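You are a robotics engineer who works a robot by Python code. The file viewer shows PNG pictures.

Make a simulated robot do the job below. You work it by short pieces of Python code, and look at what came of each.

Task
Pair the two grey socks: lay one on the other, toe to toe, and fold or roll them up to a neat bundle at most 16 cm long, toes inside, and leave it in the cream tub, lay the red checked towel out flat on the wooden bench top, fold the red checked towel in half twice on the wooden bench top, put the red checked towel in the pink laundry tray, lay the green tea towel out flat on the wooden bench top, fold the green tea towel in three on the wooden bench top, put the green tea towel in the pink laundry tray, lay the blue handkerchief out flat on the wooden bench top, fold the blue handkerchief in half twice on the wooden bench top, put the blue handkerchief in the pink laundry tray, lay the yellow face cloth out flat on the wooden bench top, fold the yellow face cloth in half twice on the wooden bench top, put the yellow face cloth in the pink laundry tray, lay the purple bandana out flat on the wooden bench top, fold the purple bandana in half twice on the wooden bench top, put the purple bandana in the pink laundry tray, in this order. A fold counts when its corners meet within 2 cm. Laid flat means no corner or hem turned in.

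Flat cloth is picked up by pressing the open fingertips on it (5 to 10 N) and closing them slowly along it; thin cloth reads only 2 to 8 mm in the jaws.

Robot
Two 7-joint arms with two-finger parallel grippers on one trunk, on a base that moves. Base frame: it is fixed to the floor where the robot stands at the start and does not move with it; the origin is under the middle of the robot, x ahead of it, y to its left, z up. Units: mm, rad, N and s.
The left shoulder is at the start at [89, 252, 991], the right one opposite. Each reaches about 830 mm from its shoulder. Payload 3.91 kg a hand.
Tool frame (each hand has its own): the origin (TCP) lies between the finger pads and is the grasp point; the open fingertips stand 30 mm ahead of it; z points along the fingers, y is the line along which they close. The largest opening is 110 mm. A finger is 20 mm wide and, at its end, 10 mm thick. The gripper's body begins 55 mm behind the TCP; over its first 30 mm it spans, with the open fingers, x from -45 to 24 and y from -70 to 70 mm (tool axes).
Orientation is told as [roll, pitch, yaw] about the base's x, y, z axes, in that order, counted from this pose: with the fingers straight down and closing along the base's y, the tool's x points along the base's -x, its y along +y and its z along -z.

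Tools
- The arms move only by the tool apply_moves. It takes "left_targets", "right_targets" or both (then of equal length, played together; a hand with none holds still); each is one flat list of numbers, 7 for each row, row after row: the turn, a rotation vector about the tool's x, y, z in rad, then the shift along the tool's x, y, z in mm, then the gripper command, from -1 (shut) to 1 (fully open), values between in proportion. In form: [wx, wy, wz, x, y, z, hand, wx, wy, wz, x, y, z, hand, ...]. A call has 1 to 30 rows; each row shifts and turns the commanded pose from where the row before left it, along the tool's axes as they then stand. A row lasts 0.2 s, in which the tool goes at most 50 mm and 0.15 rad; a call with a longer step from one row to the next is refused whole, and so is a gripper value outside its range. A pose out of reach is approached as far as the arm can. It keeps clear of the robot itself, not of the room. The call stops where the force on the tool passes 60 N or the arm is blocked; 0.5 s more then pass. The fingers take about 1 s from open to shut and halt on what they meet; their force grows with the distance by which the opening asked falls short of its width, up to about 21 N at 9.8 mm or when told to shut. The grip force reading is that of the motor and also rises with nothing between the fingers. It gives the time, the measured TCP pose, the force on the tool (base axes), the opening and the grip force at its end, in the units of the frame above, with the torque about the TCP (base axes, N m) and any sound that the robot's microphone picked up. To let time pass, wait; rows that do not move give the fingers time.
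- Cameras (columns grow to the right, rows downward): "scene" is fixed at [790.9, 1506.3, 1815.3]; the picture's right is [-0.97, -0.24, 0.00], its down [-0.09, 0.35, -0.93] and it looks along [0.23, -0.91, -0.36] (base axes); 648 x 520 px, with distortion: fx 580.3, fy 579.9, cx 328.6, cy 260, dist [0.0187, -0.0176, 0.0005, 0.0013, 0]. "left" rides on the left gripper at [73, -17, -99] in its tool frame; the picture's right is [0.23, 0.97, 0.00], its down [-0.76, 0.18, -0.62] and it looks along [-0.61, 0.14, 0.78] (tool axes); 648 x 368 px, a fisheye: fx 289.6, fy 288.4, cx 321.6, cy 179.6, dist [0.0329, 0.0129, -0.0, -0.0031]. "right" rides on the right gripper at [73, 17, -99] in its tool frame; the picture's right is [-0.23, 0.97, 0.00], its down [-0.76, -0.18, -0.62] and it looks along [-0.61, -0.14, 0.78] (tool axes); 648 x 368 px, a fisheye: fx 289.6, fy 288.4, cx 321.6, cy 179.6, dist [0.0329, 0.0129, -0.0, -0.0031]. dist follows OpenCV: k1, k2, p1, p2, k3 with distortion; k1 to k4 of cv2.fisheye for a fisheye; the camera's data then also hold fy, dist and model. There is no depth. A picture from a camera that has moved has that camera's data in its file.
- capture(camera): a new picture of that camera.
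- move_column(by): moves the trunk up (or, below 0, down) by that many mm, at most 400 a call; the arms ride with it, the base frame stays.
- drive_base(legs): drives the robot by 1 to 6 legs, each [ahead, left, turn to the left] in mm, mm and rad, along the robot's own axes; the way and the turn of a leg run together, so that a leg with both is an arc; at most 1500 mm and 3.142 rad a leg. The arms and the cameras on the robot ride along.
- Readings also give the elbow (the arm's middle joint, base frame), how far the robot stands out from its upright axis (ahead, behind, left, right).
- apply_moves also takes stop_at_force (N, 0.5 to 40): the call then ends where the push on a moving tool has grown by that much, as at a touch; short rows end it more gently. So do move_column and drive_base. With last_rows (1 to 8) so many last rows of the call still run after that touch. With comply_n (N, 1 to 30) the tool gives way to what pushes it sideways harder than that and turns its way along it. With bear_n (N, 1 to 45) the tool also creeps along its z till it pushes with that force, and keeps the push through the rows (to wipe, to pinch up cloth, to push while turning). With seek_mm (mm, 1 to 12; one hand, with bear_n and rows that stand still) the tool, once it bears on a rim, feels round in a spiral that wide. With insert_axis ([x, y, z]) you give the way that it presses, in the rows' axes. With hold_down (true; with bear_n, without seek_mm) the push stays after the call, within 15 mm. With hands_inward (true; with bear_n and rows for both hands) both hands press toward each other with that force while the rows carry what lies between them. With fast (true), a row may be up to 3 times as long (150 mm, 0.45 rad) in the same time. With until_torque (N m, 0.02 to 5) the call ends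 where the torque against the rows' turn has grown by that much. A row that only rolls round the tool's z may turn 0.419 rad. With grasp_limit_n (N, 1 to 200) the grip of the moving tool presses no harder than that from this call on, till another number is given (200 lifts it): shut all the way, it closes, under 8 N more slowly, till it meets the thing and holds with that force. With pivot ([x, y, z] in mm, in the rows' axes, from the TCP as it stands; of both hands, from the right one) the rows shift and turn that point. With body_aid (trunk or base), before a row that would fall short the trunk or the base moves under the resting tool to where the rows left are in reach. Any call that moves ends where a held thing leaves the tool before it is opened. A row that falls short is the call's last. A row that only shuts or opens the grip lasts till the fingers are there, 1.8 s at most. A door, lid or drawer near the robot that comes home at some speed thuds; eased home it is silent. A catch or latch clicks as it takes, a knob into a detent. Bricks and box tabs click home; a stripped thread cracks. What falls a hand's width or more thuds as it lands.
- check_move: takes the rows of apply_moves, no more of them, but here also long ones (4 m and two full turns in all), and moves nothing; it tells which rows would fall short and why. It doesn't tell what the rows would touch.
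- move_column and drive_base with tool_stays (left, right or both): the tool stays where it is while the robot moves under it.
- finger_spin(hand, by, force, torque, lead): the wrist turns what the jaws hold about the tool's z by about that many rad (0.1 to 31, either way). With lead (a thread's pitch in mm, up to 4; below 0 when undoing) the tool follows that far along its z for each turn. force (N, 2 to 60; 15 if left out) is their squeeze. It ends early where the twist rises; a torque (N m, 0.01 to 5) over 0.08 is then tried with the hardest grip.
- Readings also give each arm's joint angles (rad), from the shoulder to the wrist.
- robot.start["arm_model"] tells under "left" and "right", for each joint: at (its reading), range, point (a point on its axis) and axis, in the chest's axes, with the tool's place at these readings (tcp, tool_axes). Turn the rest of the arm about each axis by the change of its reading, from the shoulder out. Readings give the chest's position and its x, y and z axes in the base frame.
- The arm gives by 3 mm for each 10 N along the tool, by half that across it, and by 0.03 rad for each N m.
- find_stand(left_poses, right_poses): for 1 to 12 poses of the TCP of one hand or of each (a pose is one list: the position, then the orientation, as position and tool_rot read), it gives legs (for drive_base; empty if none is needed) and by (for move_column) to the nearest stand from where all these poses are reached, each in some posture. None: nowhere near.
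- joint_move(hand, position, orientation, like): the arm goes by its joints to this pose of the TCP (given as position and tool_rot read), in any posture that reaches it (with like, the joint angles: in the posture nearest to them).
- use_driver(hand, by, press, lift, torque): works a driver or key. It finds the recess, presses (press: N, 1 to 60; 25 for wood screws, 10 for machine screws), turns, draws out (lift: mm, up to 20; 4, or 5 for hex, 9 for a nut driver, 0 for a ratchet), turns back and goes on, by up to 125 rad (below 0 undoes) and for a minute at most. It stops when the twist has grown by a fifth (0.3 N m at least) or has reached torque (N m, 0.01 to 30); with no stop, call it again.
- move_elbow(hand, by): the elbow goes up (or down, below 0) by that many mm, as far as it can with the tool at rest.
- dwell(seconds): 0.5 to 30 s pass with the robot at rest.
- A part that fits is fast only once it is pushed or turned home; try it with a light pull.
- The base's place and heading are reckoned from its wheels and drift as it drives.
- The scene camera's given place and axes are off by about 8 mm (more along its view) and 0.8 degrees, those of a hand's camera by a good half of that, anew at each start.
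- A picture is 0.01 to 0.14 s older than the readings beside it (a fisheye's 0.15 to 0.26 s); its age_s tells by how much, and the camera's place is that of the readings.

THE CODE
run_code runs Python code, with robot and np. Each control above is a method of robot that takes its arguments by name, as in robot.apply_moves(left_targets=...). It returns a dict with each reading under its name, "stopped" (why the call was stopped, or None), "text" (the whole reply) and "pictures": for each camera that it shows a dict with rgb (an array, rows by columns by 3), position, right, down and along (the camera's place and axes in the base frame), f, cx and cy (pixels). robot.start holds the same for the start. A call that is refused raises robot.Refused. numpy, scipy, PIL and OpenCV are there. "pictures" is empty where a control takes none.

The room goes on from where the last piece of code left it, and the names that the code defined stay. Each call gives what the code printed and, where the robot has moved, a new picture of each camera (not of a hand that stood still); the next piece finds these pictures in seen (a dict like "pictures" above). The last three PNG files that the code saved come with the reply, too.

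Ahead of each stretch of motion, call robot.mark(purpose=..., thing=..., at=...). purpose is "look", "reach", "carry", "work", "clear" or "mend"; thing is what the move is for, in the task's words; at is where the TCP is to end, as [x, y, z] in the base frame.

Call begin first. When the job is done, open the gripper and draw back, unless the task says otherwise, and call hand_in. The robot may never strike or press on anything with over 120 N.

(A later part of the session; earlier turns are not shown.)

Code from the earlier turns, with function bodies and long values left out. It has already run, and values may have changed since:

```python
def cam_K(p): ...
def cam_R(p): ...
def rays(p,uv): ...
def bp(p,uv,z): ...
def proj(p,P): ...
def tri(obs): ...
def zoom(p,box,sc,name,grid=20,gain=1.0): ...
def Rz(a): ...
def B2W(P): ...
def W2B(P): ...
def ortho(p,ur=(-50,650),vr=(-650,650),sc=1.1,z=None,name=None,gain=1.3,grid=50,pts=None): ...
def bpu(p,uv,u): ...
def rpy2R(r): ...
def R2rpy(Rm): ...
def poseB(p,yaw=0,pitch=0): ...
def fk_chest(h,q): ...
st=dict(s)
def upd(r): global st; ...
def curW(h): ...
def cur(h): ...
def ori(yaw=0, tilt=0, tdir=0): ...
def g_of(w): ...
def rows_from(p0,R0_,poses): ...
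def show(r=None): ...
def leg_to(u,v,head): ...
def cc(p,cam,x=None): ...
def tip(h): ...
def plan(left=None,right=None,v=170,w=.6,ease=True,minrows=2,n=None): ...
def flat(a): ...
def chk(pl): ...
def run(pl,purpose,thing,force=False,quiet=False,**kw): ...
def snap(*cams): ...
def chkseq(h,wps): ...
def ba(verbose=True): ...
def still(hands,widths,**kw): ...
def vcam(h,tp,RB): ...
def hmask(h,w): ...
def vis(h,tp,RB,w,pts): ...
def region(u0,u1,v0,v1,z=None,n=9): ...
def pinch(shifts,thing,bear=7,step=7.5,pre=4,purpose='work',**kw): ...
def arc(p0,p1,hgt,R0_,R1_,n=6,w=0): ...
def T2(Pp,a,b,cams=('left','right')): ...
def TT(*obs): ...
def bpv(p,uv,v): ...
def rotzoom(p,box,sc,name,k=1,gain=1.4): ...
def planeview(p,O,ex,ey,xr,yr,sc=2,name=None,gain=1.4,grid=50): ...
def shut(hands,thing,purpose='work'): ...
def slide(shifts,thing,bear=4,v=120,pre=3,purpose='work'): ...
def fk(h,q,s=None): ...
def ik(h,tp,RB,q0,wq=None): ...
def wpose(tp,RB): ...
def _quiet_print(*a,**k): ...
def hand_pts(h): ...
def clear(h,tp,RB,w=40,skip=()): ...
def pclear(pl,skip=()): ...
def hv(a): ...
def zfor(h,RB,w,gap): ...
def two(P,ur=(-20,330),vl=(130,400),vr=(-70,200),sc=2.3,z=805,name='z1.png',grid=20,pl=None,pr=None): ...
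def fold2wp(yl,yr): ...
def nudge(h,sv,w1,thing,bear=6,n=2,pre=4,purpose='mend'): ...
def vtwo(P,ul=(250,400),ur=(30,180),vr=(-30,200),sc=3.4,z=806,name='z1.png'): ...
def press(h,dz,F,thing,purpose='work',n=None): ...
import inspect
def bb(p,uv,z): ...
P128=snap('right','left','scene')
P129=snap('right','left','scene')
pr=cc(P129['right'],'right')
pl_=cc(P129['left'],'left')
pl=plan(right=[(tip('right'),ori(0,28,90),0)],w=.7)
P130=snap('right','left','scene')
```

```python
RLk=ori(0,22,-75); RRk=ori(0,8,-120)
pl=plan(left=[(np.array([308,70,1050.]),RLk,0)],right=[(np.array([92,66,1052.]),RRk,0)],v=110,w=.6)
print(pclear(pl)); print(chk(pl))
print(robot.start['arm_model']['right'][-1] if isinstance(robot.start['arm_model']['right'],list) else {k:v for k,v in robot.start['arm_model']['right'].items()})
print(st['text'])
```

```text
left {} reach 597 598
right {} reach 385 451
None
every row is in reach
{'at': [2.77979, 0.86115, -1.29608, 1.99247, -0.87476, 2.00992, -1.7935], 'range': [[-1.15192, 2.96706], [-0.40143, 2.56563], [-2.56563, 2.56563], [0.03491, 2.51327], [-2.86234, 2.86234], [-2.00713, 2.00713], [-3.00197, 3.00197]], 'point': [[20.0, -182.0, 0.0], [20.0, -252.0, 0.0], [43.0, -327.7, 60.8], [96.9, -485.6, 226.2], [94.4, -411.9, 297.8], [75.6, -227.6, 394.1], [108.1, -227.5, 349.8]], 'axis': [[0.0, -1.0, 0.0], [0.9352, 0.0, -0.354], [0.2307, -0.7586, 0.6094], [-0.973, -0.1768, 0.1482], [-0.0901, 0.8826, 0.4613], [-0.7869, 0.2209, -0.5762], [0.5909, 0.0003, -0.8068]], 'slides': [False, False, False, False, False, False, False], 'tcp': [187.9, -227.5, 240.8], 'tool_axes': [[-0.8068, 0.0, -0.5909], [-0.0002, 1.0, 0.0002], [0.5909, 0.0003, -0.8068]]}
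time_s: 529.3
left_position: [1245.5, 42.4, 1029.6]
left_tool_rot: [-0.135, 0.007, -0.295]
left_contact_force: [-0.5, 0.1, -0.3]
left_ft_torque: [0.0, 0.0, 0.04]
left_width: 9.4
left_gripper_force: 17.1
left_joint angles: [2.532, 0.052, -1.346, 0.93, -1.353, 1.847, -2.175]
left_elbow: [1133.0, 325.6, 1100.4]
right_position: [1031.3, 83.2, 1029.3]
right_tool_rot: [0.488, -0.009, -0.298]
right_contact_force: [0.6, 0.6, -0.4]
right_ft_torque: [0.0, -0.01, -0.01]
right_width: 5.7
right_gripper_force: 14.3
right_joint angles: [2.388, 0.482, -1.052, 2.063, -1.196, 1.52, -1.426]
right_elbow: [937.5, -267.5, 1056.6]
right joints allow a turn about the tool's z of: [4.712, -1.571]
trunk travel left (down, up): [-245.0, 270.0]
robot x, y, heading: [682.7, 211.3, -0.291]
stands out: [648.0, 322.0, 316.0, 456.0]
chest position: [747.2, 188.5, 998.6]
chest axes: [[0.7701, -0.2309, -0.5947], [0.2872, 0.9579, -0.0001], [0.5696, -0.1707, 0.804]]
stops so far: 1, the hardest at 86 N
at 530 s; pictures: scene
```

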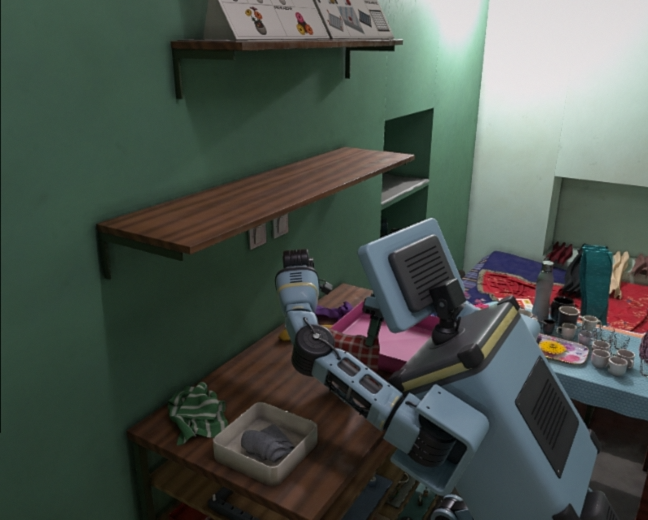

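```python
r=run(pl,'carry','red checked towel')
robot.mark(purpose='carry',thing='red checked towel',at=flat(B2W(cur('left')[0]+[0,-225,0])))
r=upd(robot.drive_base(legs=[[0,-225,0]]))
print([l for l in r['text'].split('\n') if l.startswith(('robot x','stop'))], r['stopped']); show()
SH={'left':np.array([-189,401-225,991.]),'right':np.array([-189,-103-225,991.])}
P131=snap('right','left','scene')
ortho(cc(P131['right'],'right'),(0,420),(-450,50),1.9,858,'z1.png',1.5,50)
ortho(cc(P131['left'],'left'),(100,520),(-450,50),1.9,858,'z2.png',1.5,50)
```

```text
rows 7
t 531.7 stopped: None
left: tcp[ 306.2   80.6 1077.3] tip[ 309.1   69.5 1049.6] z[ 0.1  -0.37 -0.92] y[ 0.02  0.93 -0.37] w=9.4 gf=17.8 F=[-0.8, 0.1, -0.8] q=[ 2.56 -0.01 -1.25  0.93 -1.35  1.65 -2.08] el=[ 119.  371. 1112.]
right: tcp[  93.1   70.1 1080.6] tip[  90.9   66.4 1050.9] z[-0.07 -0.12 -0.99] y[-0.01  0.99 -0.12] w=5.6 gf=13.9 F=[0.8, 0.2, -0.5] q=[ 2.74  0.36 -1.28  1.77 -0.88  2.01 -1.53] el=[  88. -192. 1154.]
['robot x, y, heading: [606.8, -2.9, -0.278]', 'stops so far: 1, the hardest at 86 N'] None
t 534.5 stopped: None
left: tcp[ 303.1 -137.7 1076.9] tip[ 306.2 -148.8 1049.2] z[ 0.1  -0.37 -0.92] y[ 0.01  0.93 -0.37] w=9.4 gf=17.9 F=[0.3, 0.4, -0.2] q=[ 2.56 -0.01 -1.25  0.93 -1.35  1.66 -2.08] el=[ 116.  149. 1112.]
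right: tcp[  94.4 -150.5 1080.8] tip[  92.3 -154.2 1051.1] z[-0.07 -0.12 -0.99] y[-0.01  0.99 -0.12] w=5.6 gf=14.0 F=[-0.7, 0.2, -0.3] q=[ 2.73  0.36 -1.28  1.77 -0.88  2.01 -1.53] el=[  87. -415. 1154.]
at 535 s; pictures: scene, right, left, z1.png, z2.png
```

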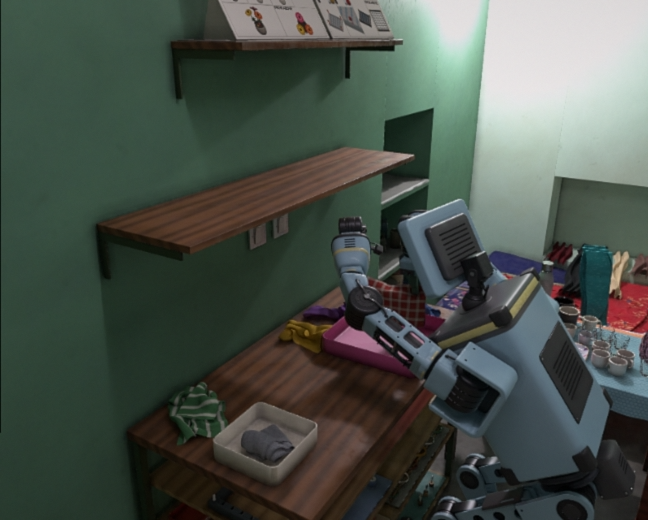

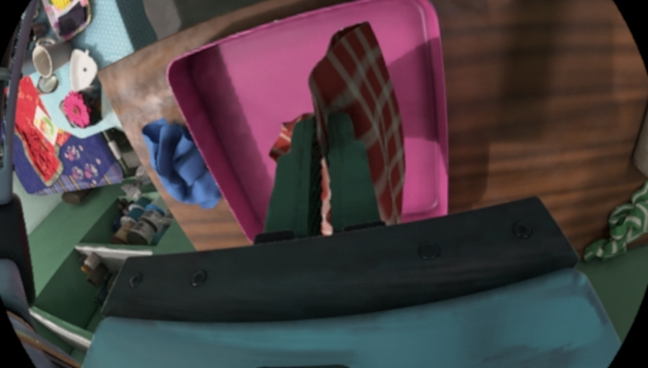

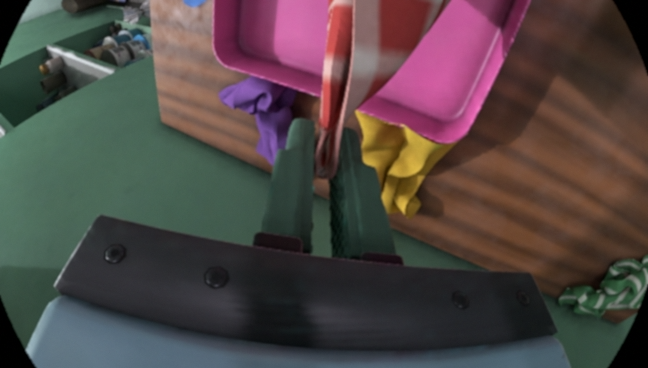

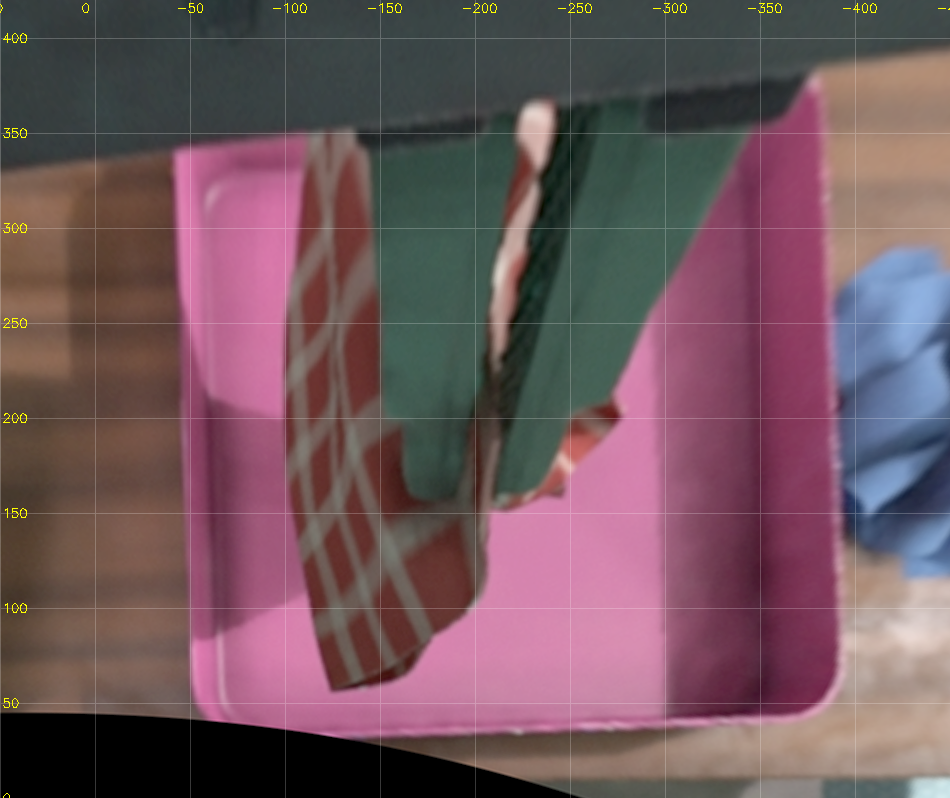

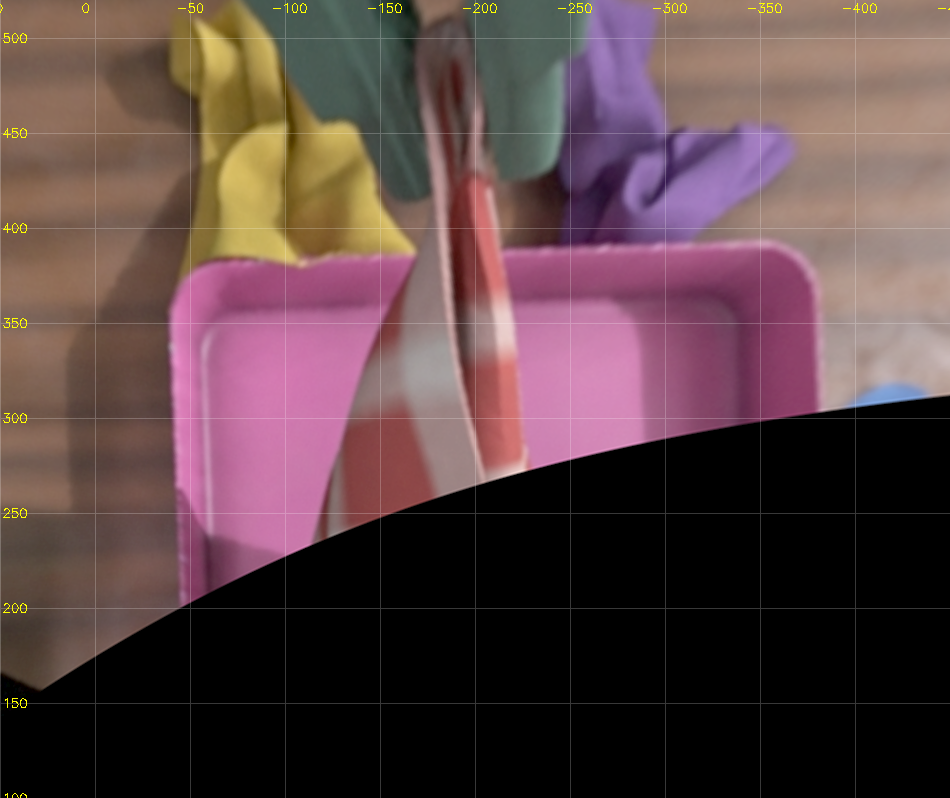

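```python
RLk=ori(2,26,-82); RRk=ori(2,18,-90)
pl=plan(left=[(np.array([311,-240,1020.]),RLk,0),(np.array([312,-250,950.]),RLk,0),(np.array([312,-222,918.]),RLk,0)],
        right=[(np.array([96,-248,1022.]),RRk,0),(np.array([96,-258,952.]),RRk,0),(np.array([96,-230,920.]),RRk,0)],v=110)
print(pclear(pl))
r=run(pl,'carry','red checked towel')
P132=snap('right','left','scene')
ortho(cc(P132['right'],'right'),(20,300),(-400,-40),2.6,804,'z1.png',1.5,20)
ortho(cc(P132['left'],'left'),(180,420),(-400,-40),2.6,804,'z2.png',1.5,20)
```

```text
left {} reach 587 625
right {} reach 355 450
None
CHECK: left hand would fall short: row 4, 6 (row 4: the arm would meet the robot's body; short by 21.0 mm and 0.017 rad; another posture of the arm reaches the last pose; with body_aid the robot looks for a place from which the rows are in reach)
Traceback (most recent call last):
  File "code212", line 5, in <module>
    r=run(pl,'carry','red checked towel')
  File "code15", line 45, in run
    if not force: raise RuntimeError('not in reach')
                  ^^^^^^^^^^^^^^^^^^^^^^^^^^^^^^^^^^
RuntimeError: not in reach
at 535 s; pictures: scene
```

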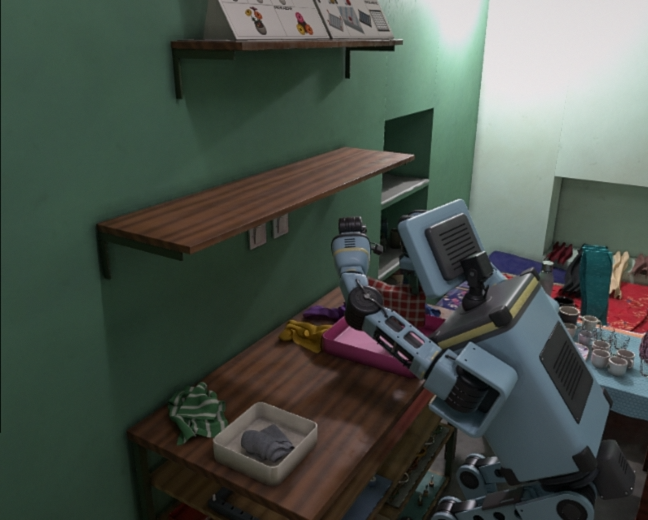

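```python
RLk=ori(2,36,-78); RRk=ori(2,18,-90)
pl=plan(left=[(np.array([311,-228,1010.]),RLk,0),(np.array([312,-246,950.]),RLk,0),(np.array([312,-220,918.]),ori(2,34,-80),0)],
        right=[(np.array([96,-236,1012.]),RRk,0),(np.array([96,-254,952.]),RRk,0),(np.array([96,-228,920.]),RRk,0)],v=110)
print(pclear(pl))
r=run(pl,'carry','red checked towel')
P132=snap('right','left','scene')
ortho(cc(P132['right'],'right'),(20,300),(-400,-40),2.6,804,'z1.png',1.5,20)
ortho(cc(P132['left'],'left'),(180,420),(-400,-40),2.6,804,'z2.png',1.5,20)
```

```text
left {} reach 563 594
right {} reach 356 450
None
rows 11
t 537.4 stopped: None
left: tcp[ 309.5 -204.2  941.9] tip[ 312.2 -220.8  917. ] z[ 0.09 -0.55 -0.83] y[-0.    0.83 -0.55] w=9.5 gf=18.0 F=[-0.5, 0.7, -0.6] q=[ 2.27  0.01 -1.3   1.16 -1.46  1.27 -1.97] el=[ 142.  157. 1021.]
right: tcp[  94.3 -218.8  948.8] tip[  94.2 -228.1  920.3] z[-0.   -0.31 -0.95] y[-0.03  0.95 -0.31] w=5.7 gf=14.3 F=[-0.4, 0.7, -0.1] q=[ 2.68  0.54 -1.58  2.15 -1.09  1.86 -1.55] el=[  82. -470. 1128.]
at 538 s; pictures: scene, right, left, z1.png, z2.png
```

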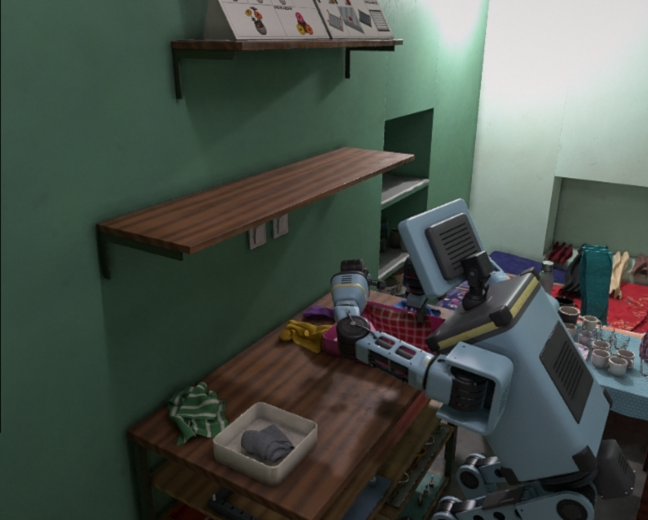

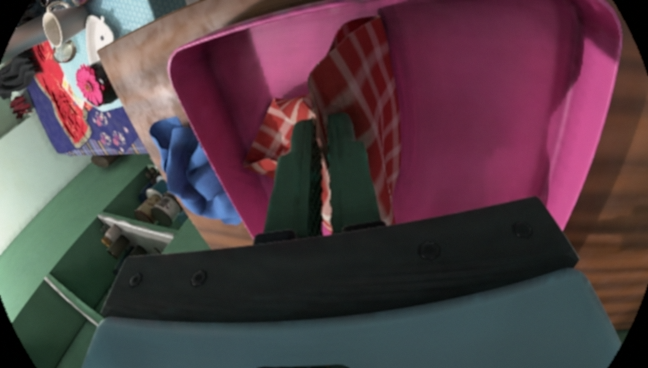

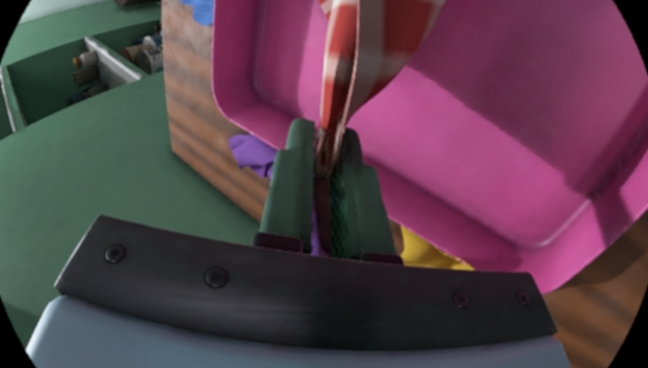

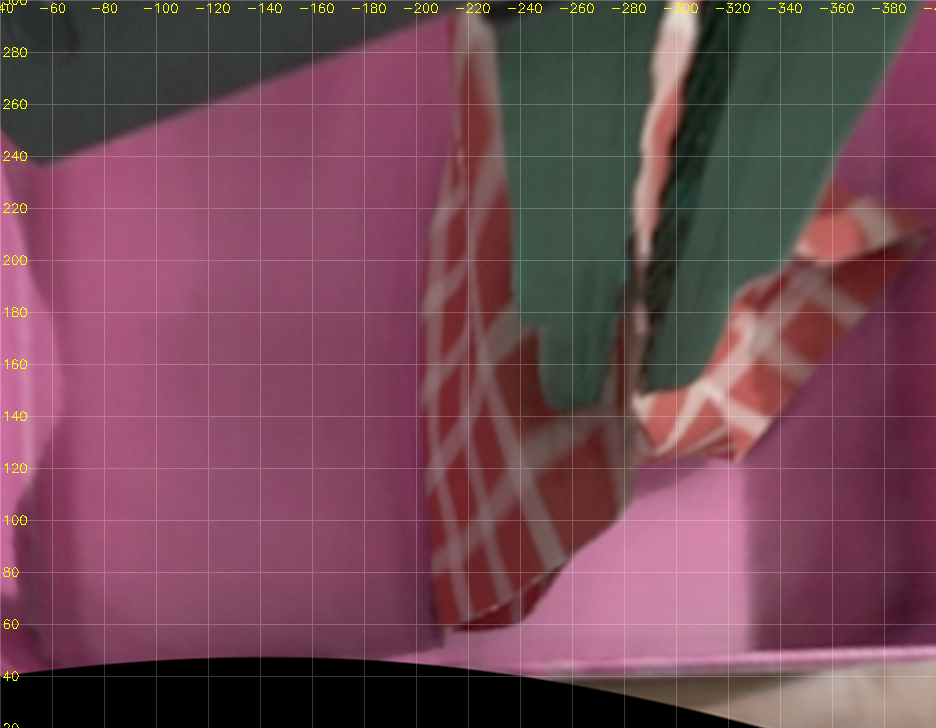

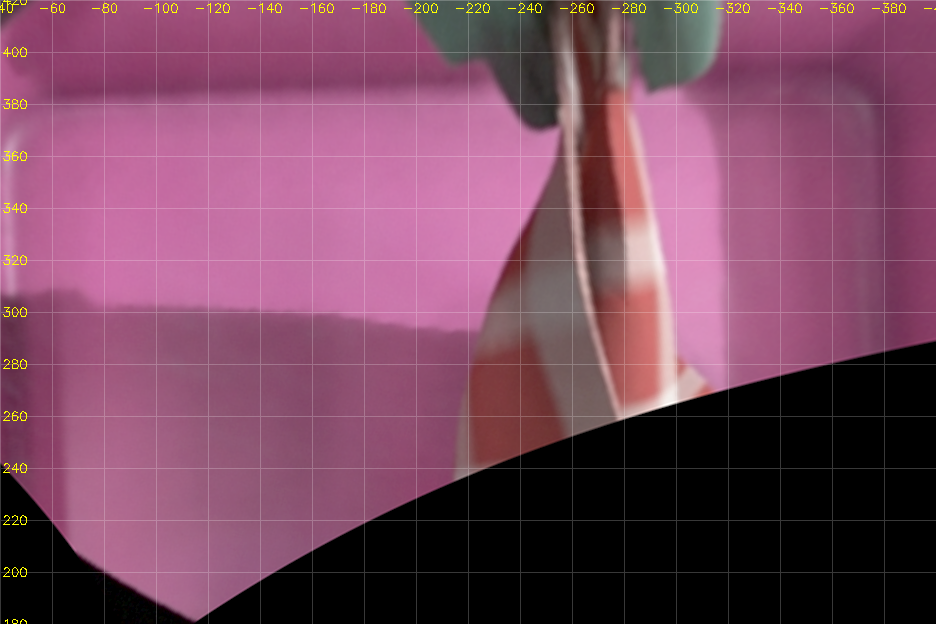

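```python
RLk=ori(2,42,-78); RRk=ori(2,24,-90)
pl=plan(left=[(np.array([312,-250,955.]),ori(2,40,-78),0),(np.array([312,-272,952.]),RLk,0),(np.array([312,-240,936.]),ori(2,40,-78),0),(np.array([312,-178,920.]),ori(2,34,-82),0)],
        right=[(np.array([96,-262,958.]),RRk,0),(np.array([96,-290,954.]),RRk,0),(np.array([96,-252,938.]),RRk,0),(np.array([96,-186,922.]),RRk,0)],v=110)
print(pclear(pl))
r=run(pl,'carry','red checked towel')
P133=snap('right','left','scene')
ortho(cc(P133['right'],'right'),(20,300),(-400,-40),2.6,804,'z1.png',1.5,20)
ortho(cc(P133['left'],'left'),(180,420),(-400,-40),2.6,804,'z2.png',1.5,20)
zoom(P133['scene'],(320,280,470,390),6,'z3.png',gain=1.5)
```

```text
left {} reach 548 573
right {} reach 352 390
None
rows 11
t 540.4 stopped: None
left: tcp[ 309.1 -161.5  945.7] tip[ 311.7 -178.   920.8] z[ 0.09 -0.55 -0.83] y[-0.01  0.83 -0.55] w=9.5 gf=17.9 F=[0.1, 0.4, 0.5] q=[ 2.26  0.13 -1.28  1.27 -1.44  1.3  -1.97] el=[ 141.  195. 1012.]
right: tcp[  96.9 -174.1  948.9] tip[  96.9 -186.3  921.5] z[ 0.   -0.41 -0.91] y[-0.04  0.91 -0.41] w=5.7 gf=13.5 F=[1.2, 0.1, 0.2] q=[ 2.7   0.33 -1.61  2.03 -1.06  1.9  -1.5 ] el=[ 100. -403. 1137.]
at 541 s; pictures: scene, right, left, z1.png, z2.png, z3.png
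```

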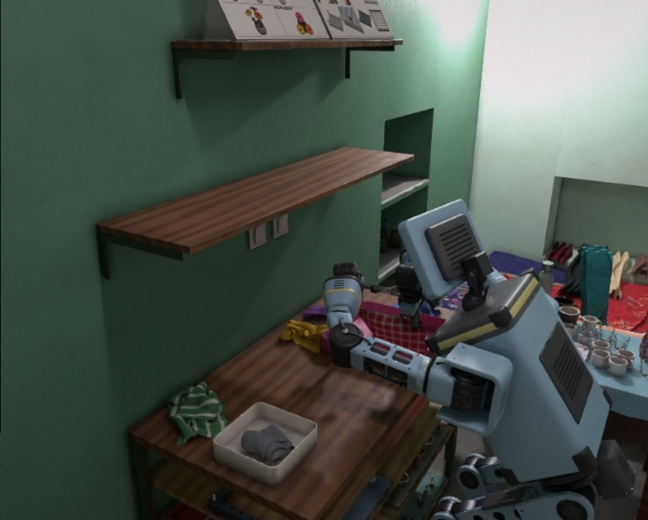

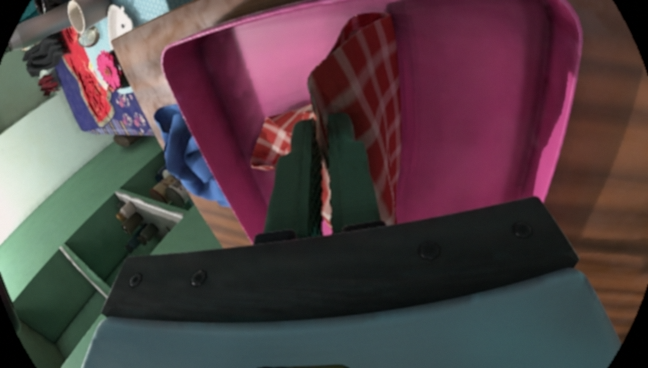

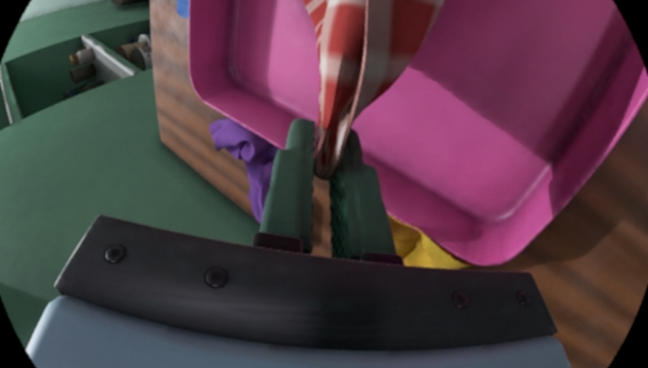

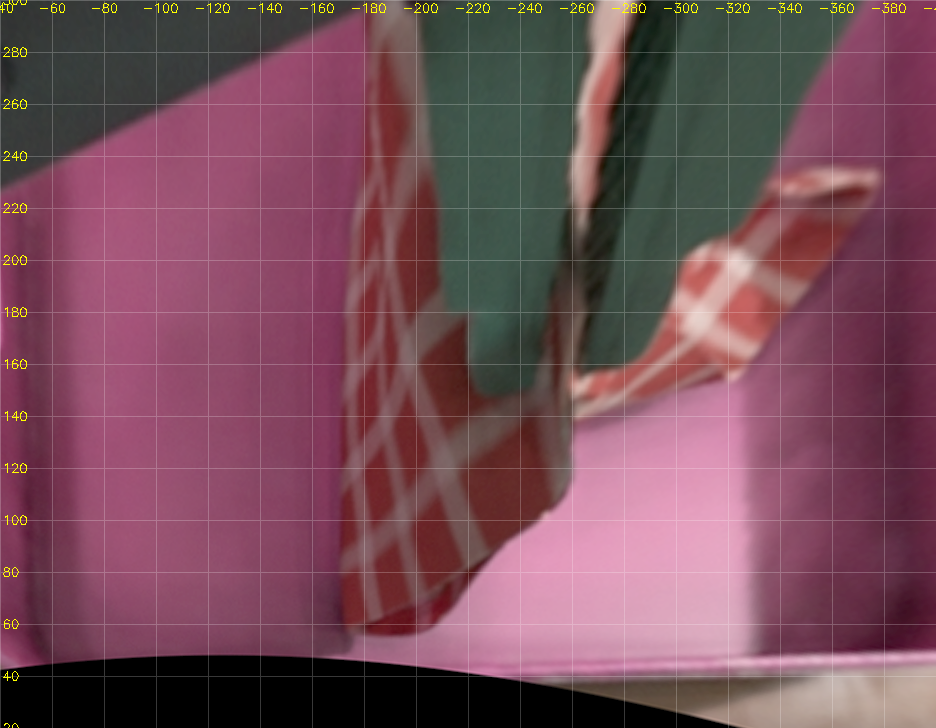

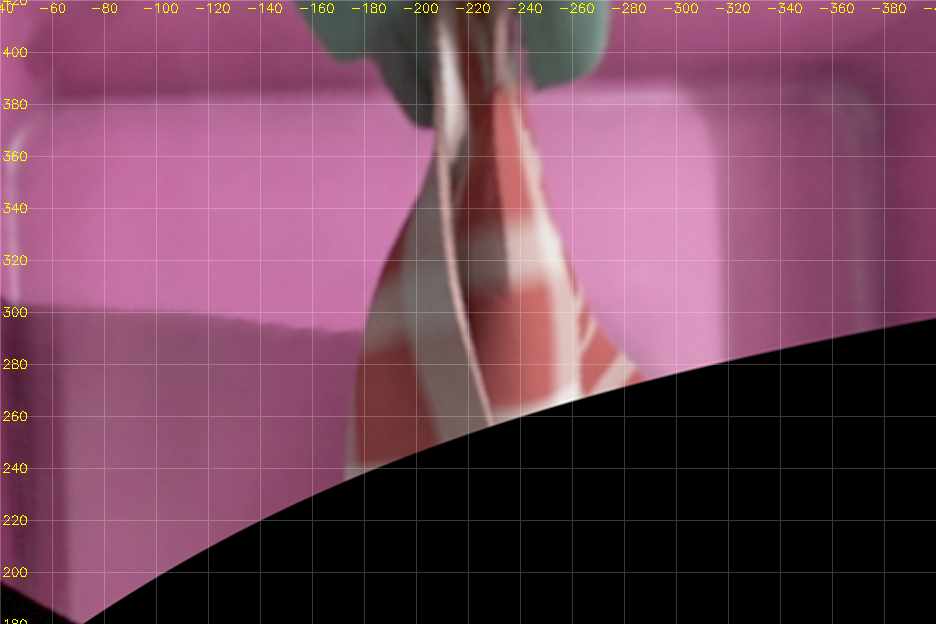

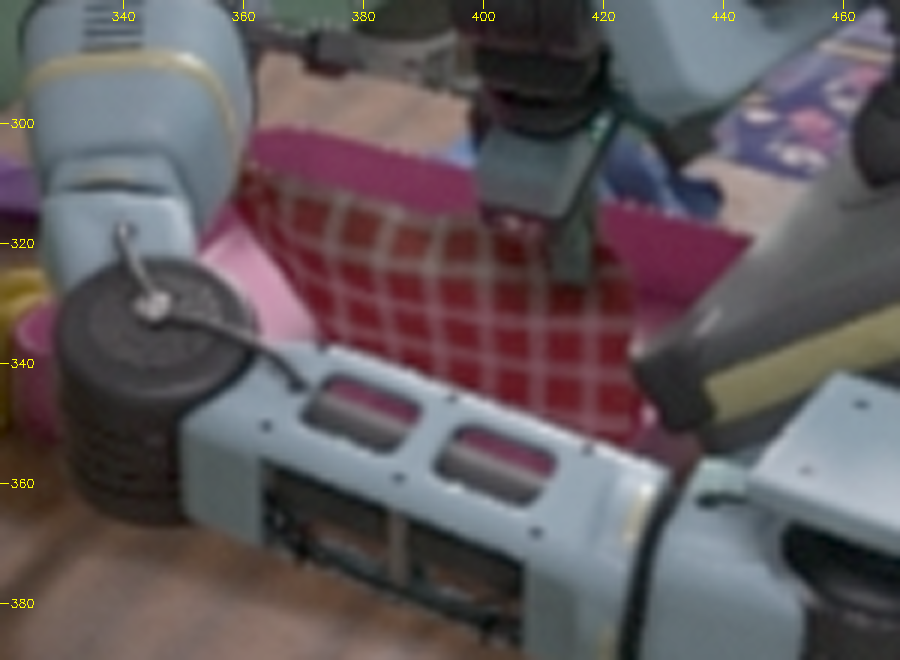

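```python
RLk=ori(2,40,-78); RRk=ori(2,22,-90)
pl=plan(left=[(np.array([312,-256,922.]),RLk,0),(np.array([312,-232,910.]),RLk,0),(np.array([312,-190,898.]),ori(2,34,-80),0),(np.array([312,-154,874.]),ori(2,28,-84),0)],
        right=[(np.array([96,-268,925.]),RRk,0),(np.array([96,-242,913.]),RRk,0),(np.array([96,-198,900.]),RRk,0),(np.array([96,-162,876.]),RRk,0)],v=100)
print(pclear(pl))
r=run(pl,'carry','red checked towel')
P134=snap('right','left','scene')
ortho(cc(P134['right'],'right'),(20,300),(-400,-40),2.6,804,'z1.png',1.5,20)
ortho(cc(P134['left'],'left'),(180,420),(-400,-40),2.6,804,'z2.png',1.5,20)
zoom(P134['scene'],(320,280,470,390),6,'z3.png',gain=1.5)
```

```text
left {'trayL': 56} reach 545 567
right {'trayN': 46} reach 347 388
None
rows 12
t 543.3 stopped: None
left: tcp[ 311.6 -140.9  900.2] tip[ 313.1 -155.   873.8] z[ 0.05 -0.47 -0.88] y[-0.03  0.88 -0.47] w=9.5 gf=17.7 F=[0.5, -0.5, 0.0] q=[ 2.22  0.15 -1.34  1.28 -1.46  1.34 -2.  ] el=[140. 203. 999.]
right: tcp[  97.1 -151.7  905.7] tip[  97.2 -162.8  877.8] z[ 0.   -0.37 -0.93] y[-0.03  0.93 -0.37] w=5.7 gf=13.6 F=[0.2, 0.0, 0.5] q=[ 2.61  0.28 -1.65  2.04 -1.15  1.81 -1.44] el=[ 120. -386. 1112.]
at 544 s; pictures: scene, right, left, z1.png, z2.png, z3.png
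```

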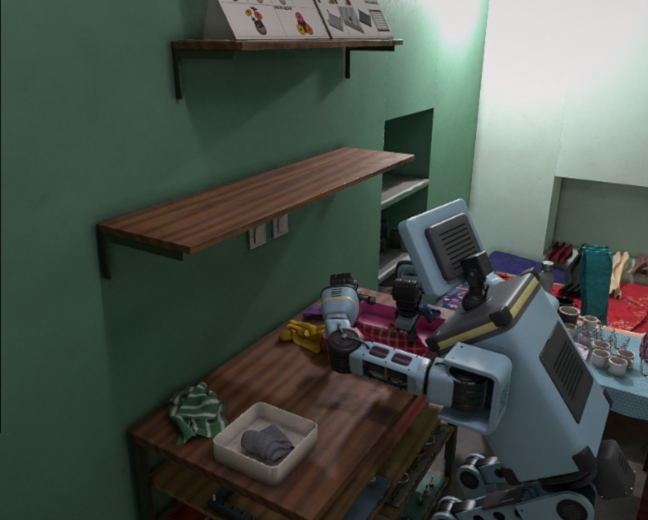

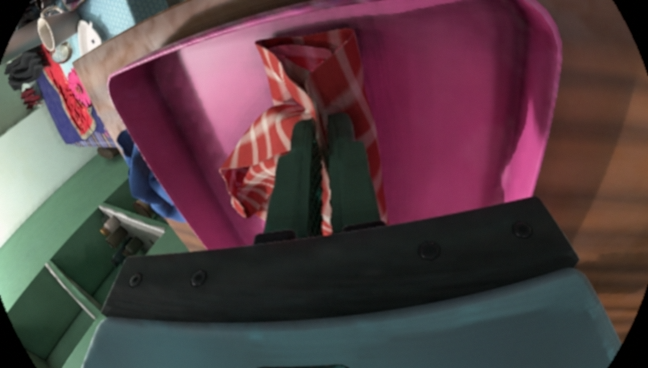

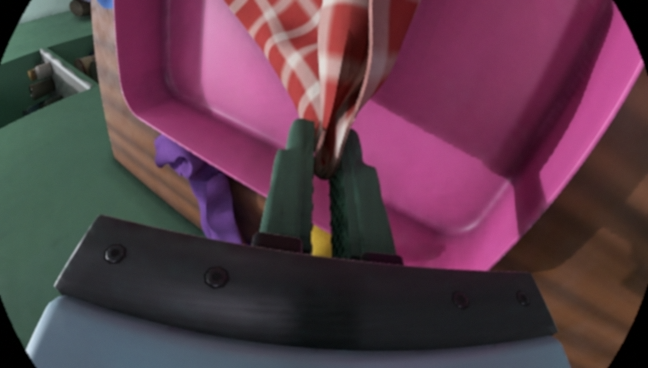

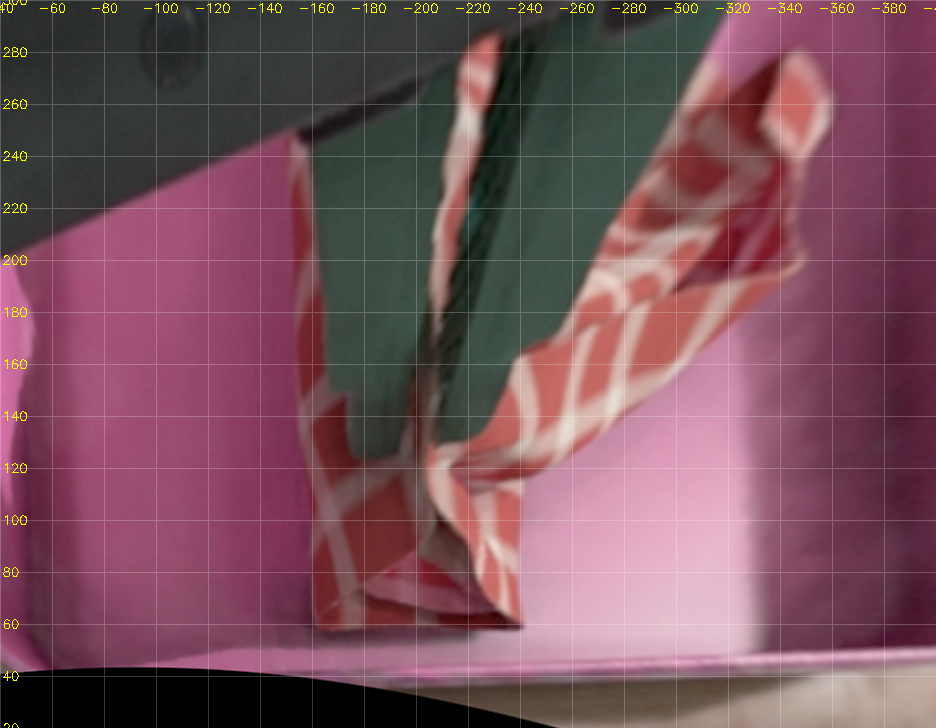

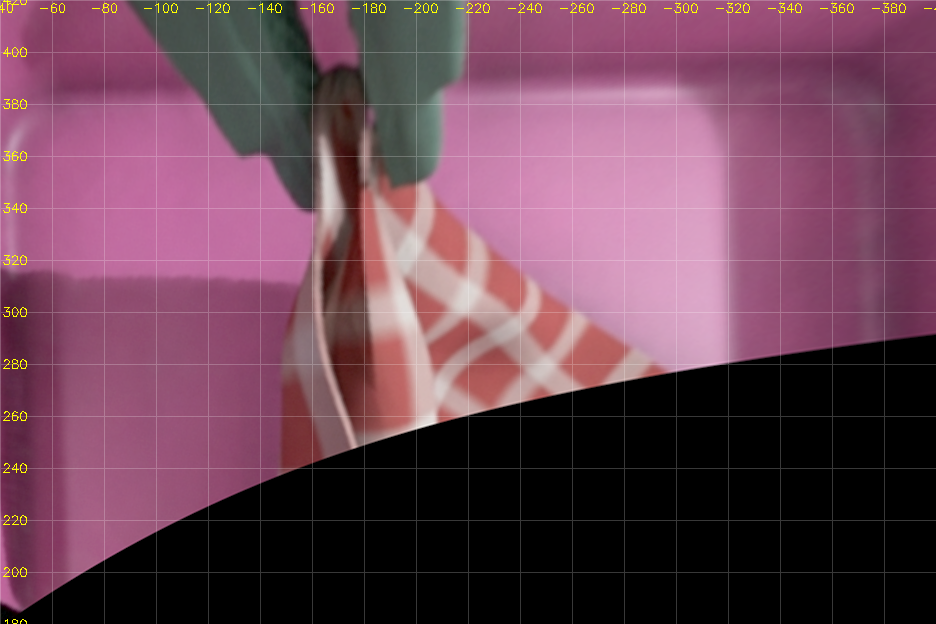

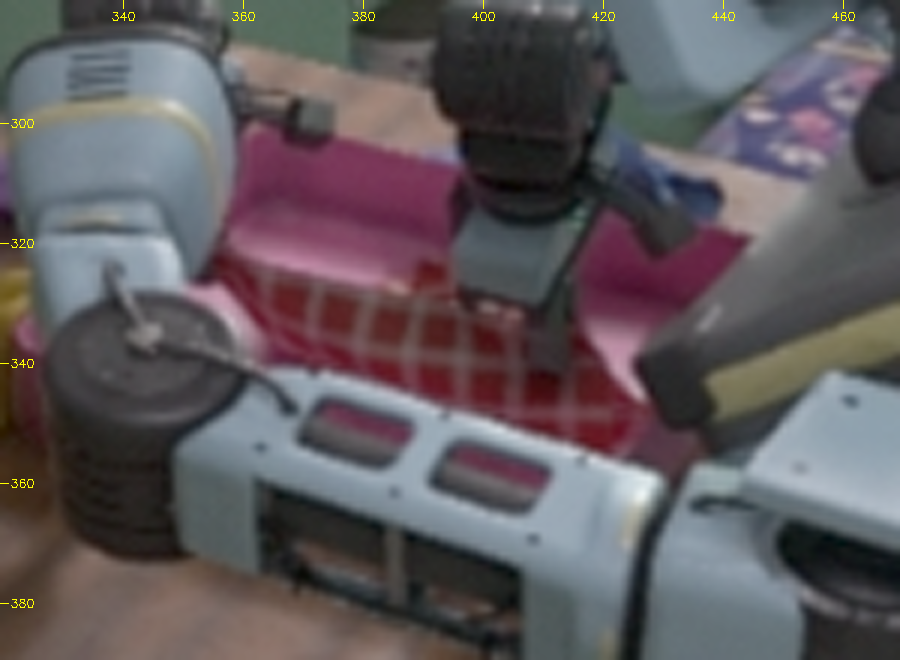

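```python
RLk=ori(2,24,-86); RRk=ori(2,22,-90)
pl=plan(left=[(np.array([316,-122,848.]),RLk,0),(np.array([320,-100,820.]),RLk,0)],
        right=[(np.array([100,-131,848.]),RRk,0),(np.array([104,-109,820.]),RRk,0)],v=80)
print(pclear(pl))
r=run(pl,'carry','red checked towel')
P135=snap('right','left','scene')
ortho(cc(P135['right'],'right'),(20,300),(-400,-40),2.6,806,'z1.png',1.5,20)
ortho(cc(P135['left'],'left'),(180,420),(-400,-40),2.6,806,'z2.png',1.5,20)
zoom(P135['scene'],(320,280,470,390),6,'z3.png',gain=1.5)
```

```text
left {'ftip': 14.8, 'trayL': 4, 'trayF': 35} reach 537 546
right {'ftip': 15.1, 'trayN': 45, 'trayL': 14} reach 390 421
None
rows 7
t 545.5 stopped: None
left: tcp[320.4 -87.3 847.5] tip[321.3 -99.4 820.1] z[ 0.03 -0.4  -0.91] y[-0.03  0.91 -0.4 ] w=9.5 gf=17.8 F=[0.5, -0.4, 0.9] q=[ 2.15  0.26 -1.38  1.33 -1.48  1.35 -2.07] el=[138. 237. 978.]
right: tcp[102.9 -98.1 846.5] tip[ 102.8 -109.4  818.7] z[-0.   -0.38 -0.93] y[-0.03  0.93 -0.38] w=5.7 gf=13.7 F=[0.7, 0.2, 2.1] q=[ 2.5   0.1  -1.73  1.92 -1.25  1.73 -1.4 ] el=[ 133. -326. 1083.]
at 546 s; pictures: scene, right, left, z1.png, z2.png, z3.png
```

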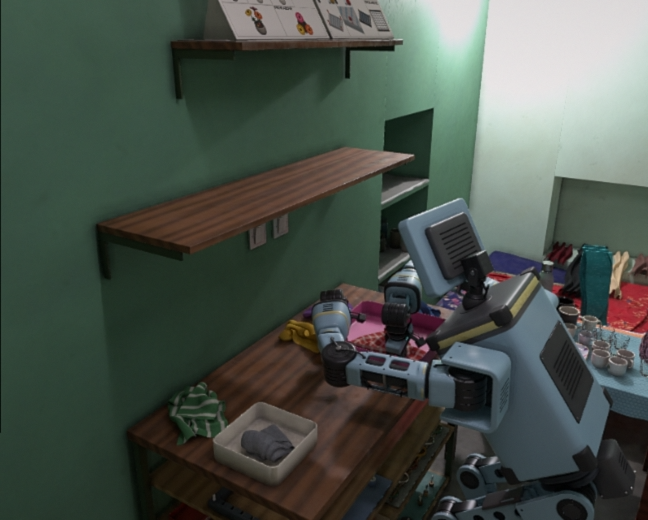

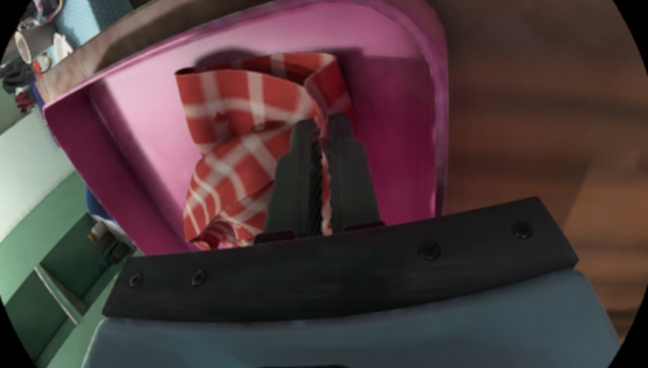

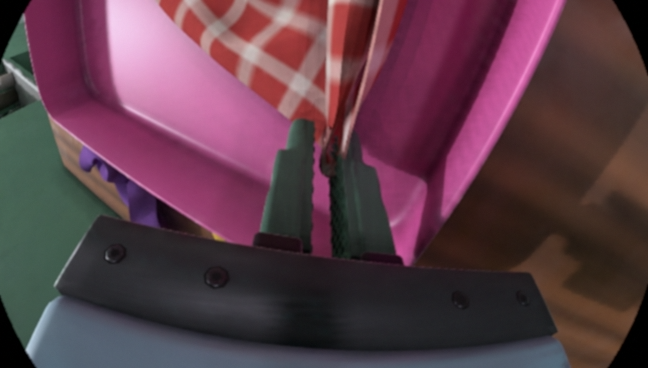

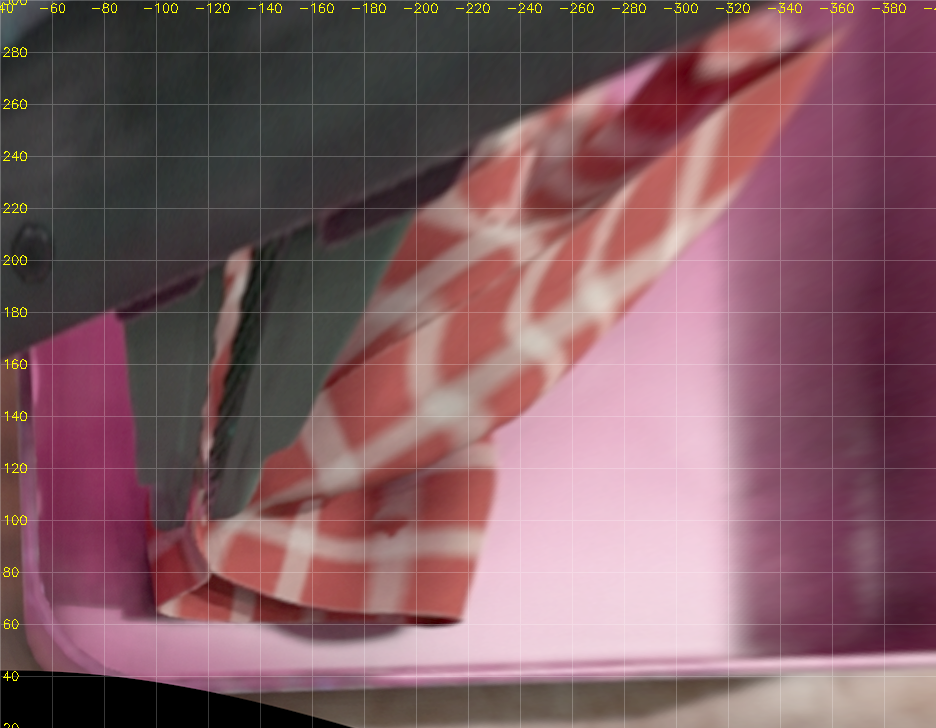

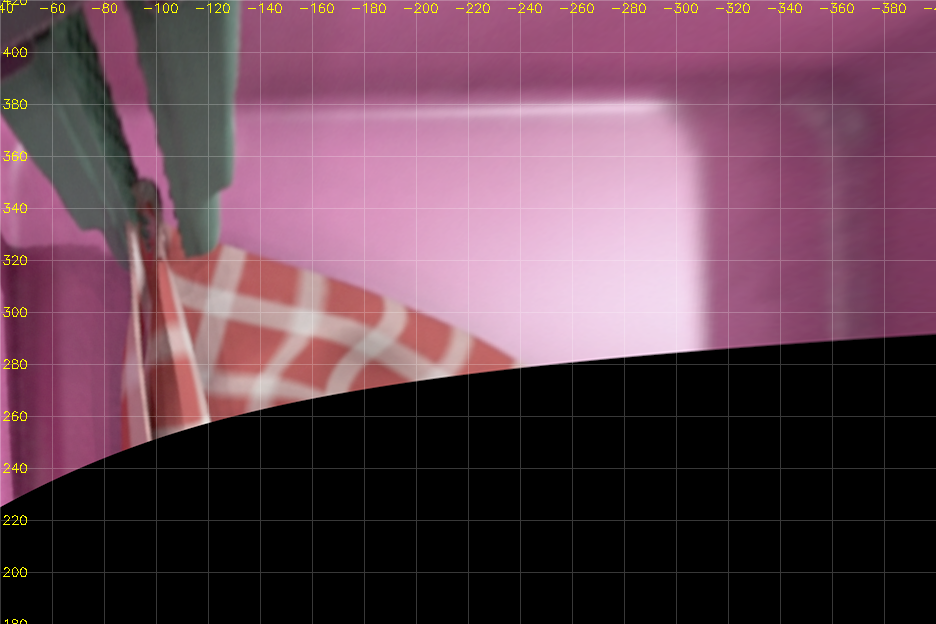

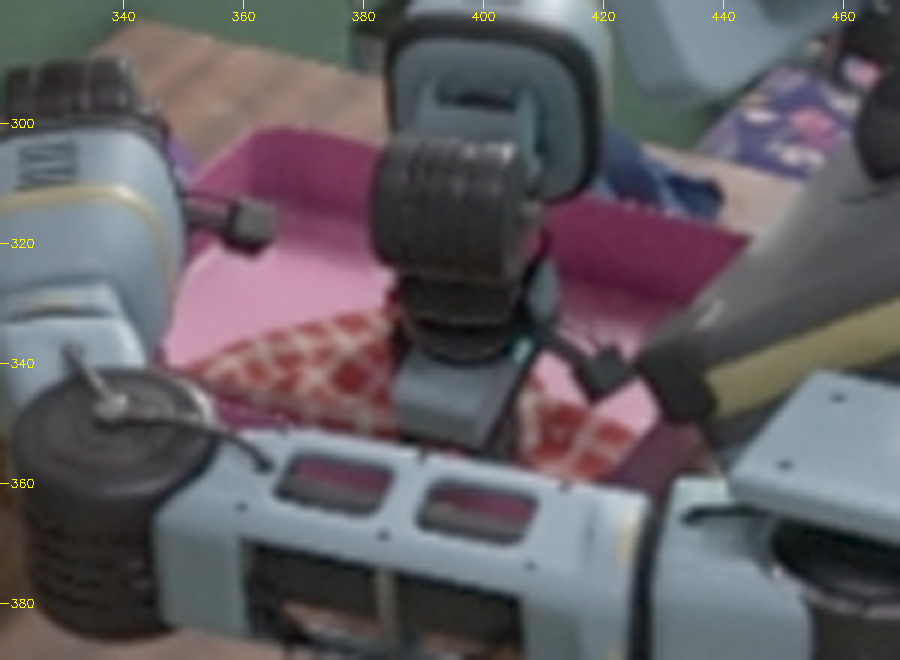

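```python
pl=plan(right=[(np.array([103,-106,819.]),ori(2,14,-90),22),(np.array([104,-98,862.]),ori(2,10,-90),24),(np.array([150,-200,930.]),ori(-10,4,-90),36),(np.array([235,-290,915.]),ori(-30,0,0),44)],v=160)
print(pclear(pl))
r=run(pl,'mend','red checked towel')
P136=snap('right','left','scene')
ortho(cc(P136['right'],'right'),(30,400),(-400,-40),2.6,808,'z1.png',1.5,20)
zoom(P136['right'],(180,0,520,220),2.8,'z2.png',gain=1.4)
```

```text
right {'trayN': 44, 'ftip': 12.7, 'trayL': 9} reach 399 449
None
rows 13
t 548.6 stopped: None
left: tcp[320.3 -87.  847.5] tip[321.2 -99.1 820.1] z[ 0.03 -0.4  -0.91] y[-0.03  0.91 -0.4 ] w=9.5 gf=18.0 F=[0.4, 0.3, -0.9] q=[ 2.16  0.26 -1.4   1.33 -1.47  1.34 -2.07] el=[136. 240. 982.]
right: tcp[ 235.4 -287.7  945.1] tip[ 235.4 -287.8  915.1] z[-0. -0. -1.] y[ 0.49  0.87 -0.  ] w=43.4 gf=0.2 F=[0.6, 0.4, 0.8] q=[ 2.56  0.77 -1.59  1.79 -1.28  1.74 -1.58] el=[  60. -536. 1075.]
at 549 s; pictures: scene, right, z1.png, z2.png
```

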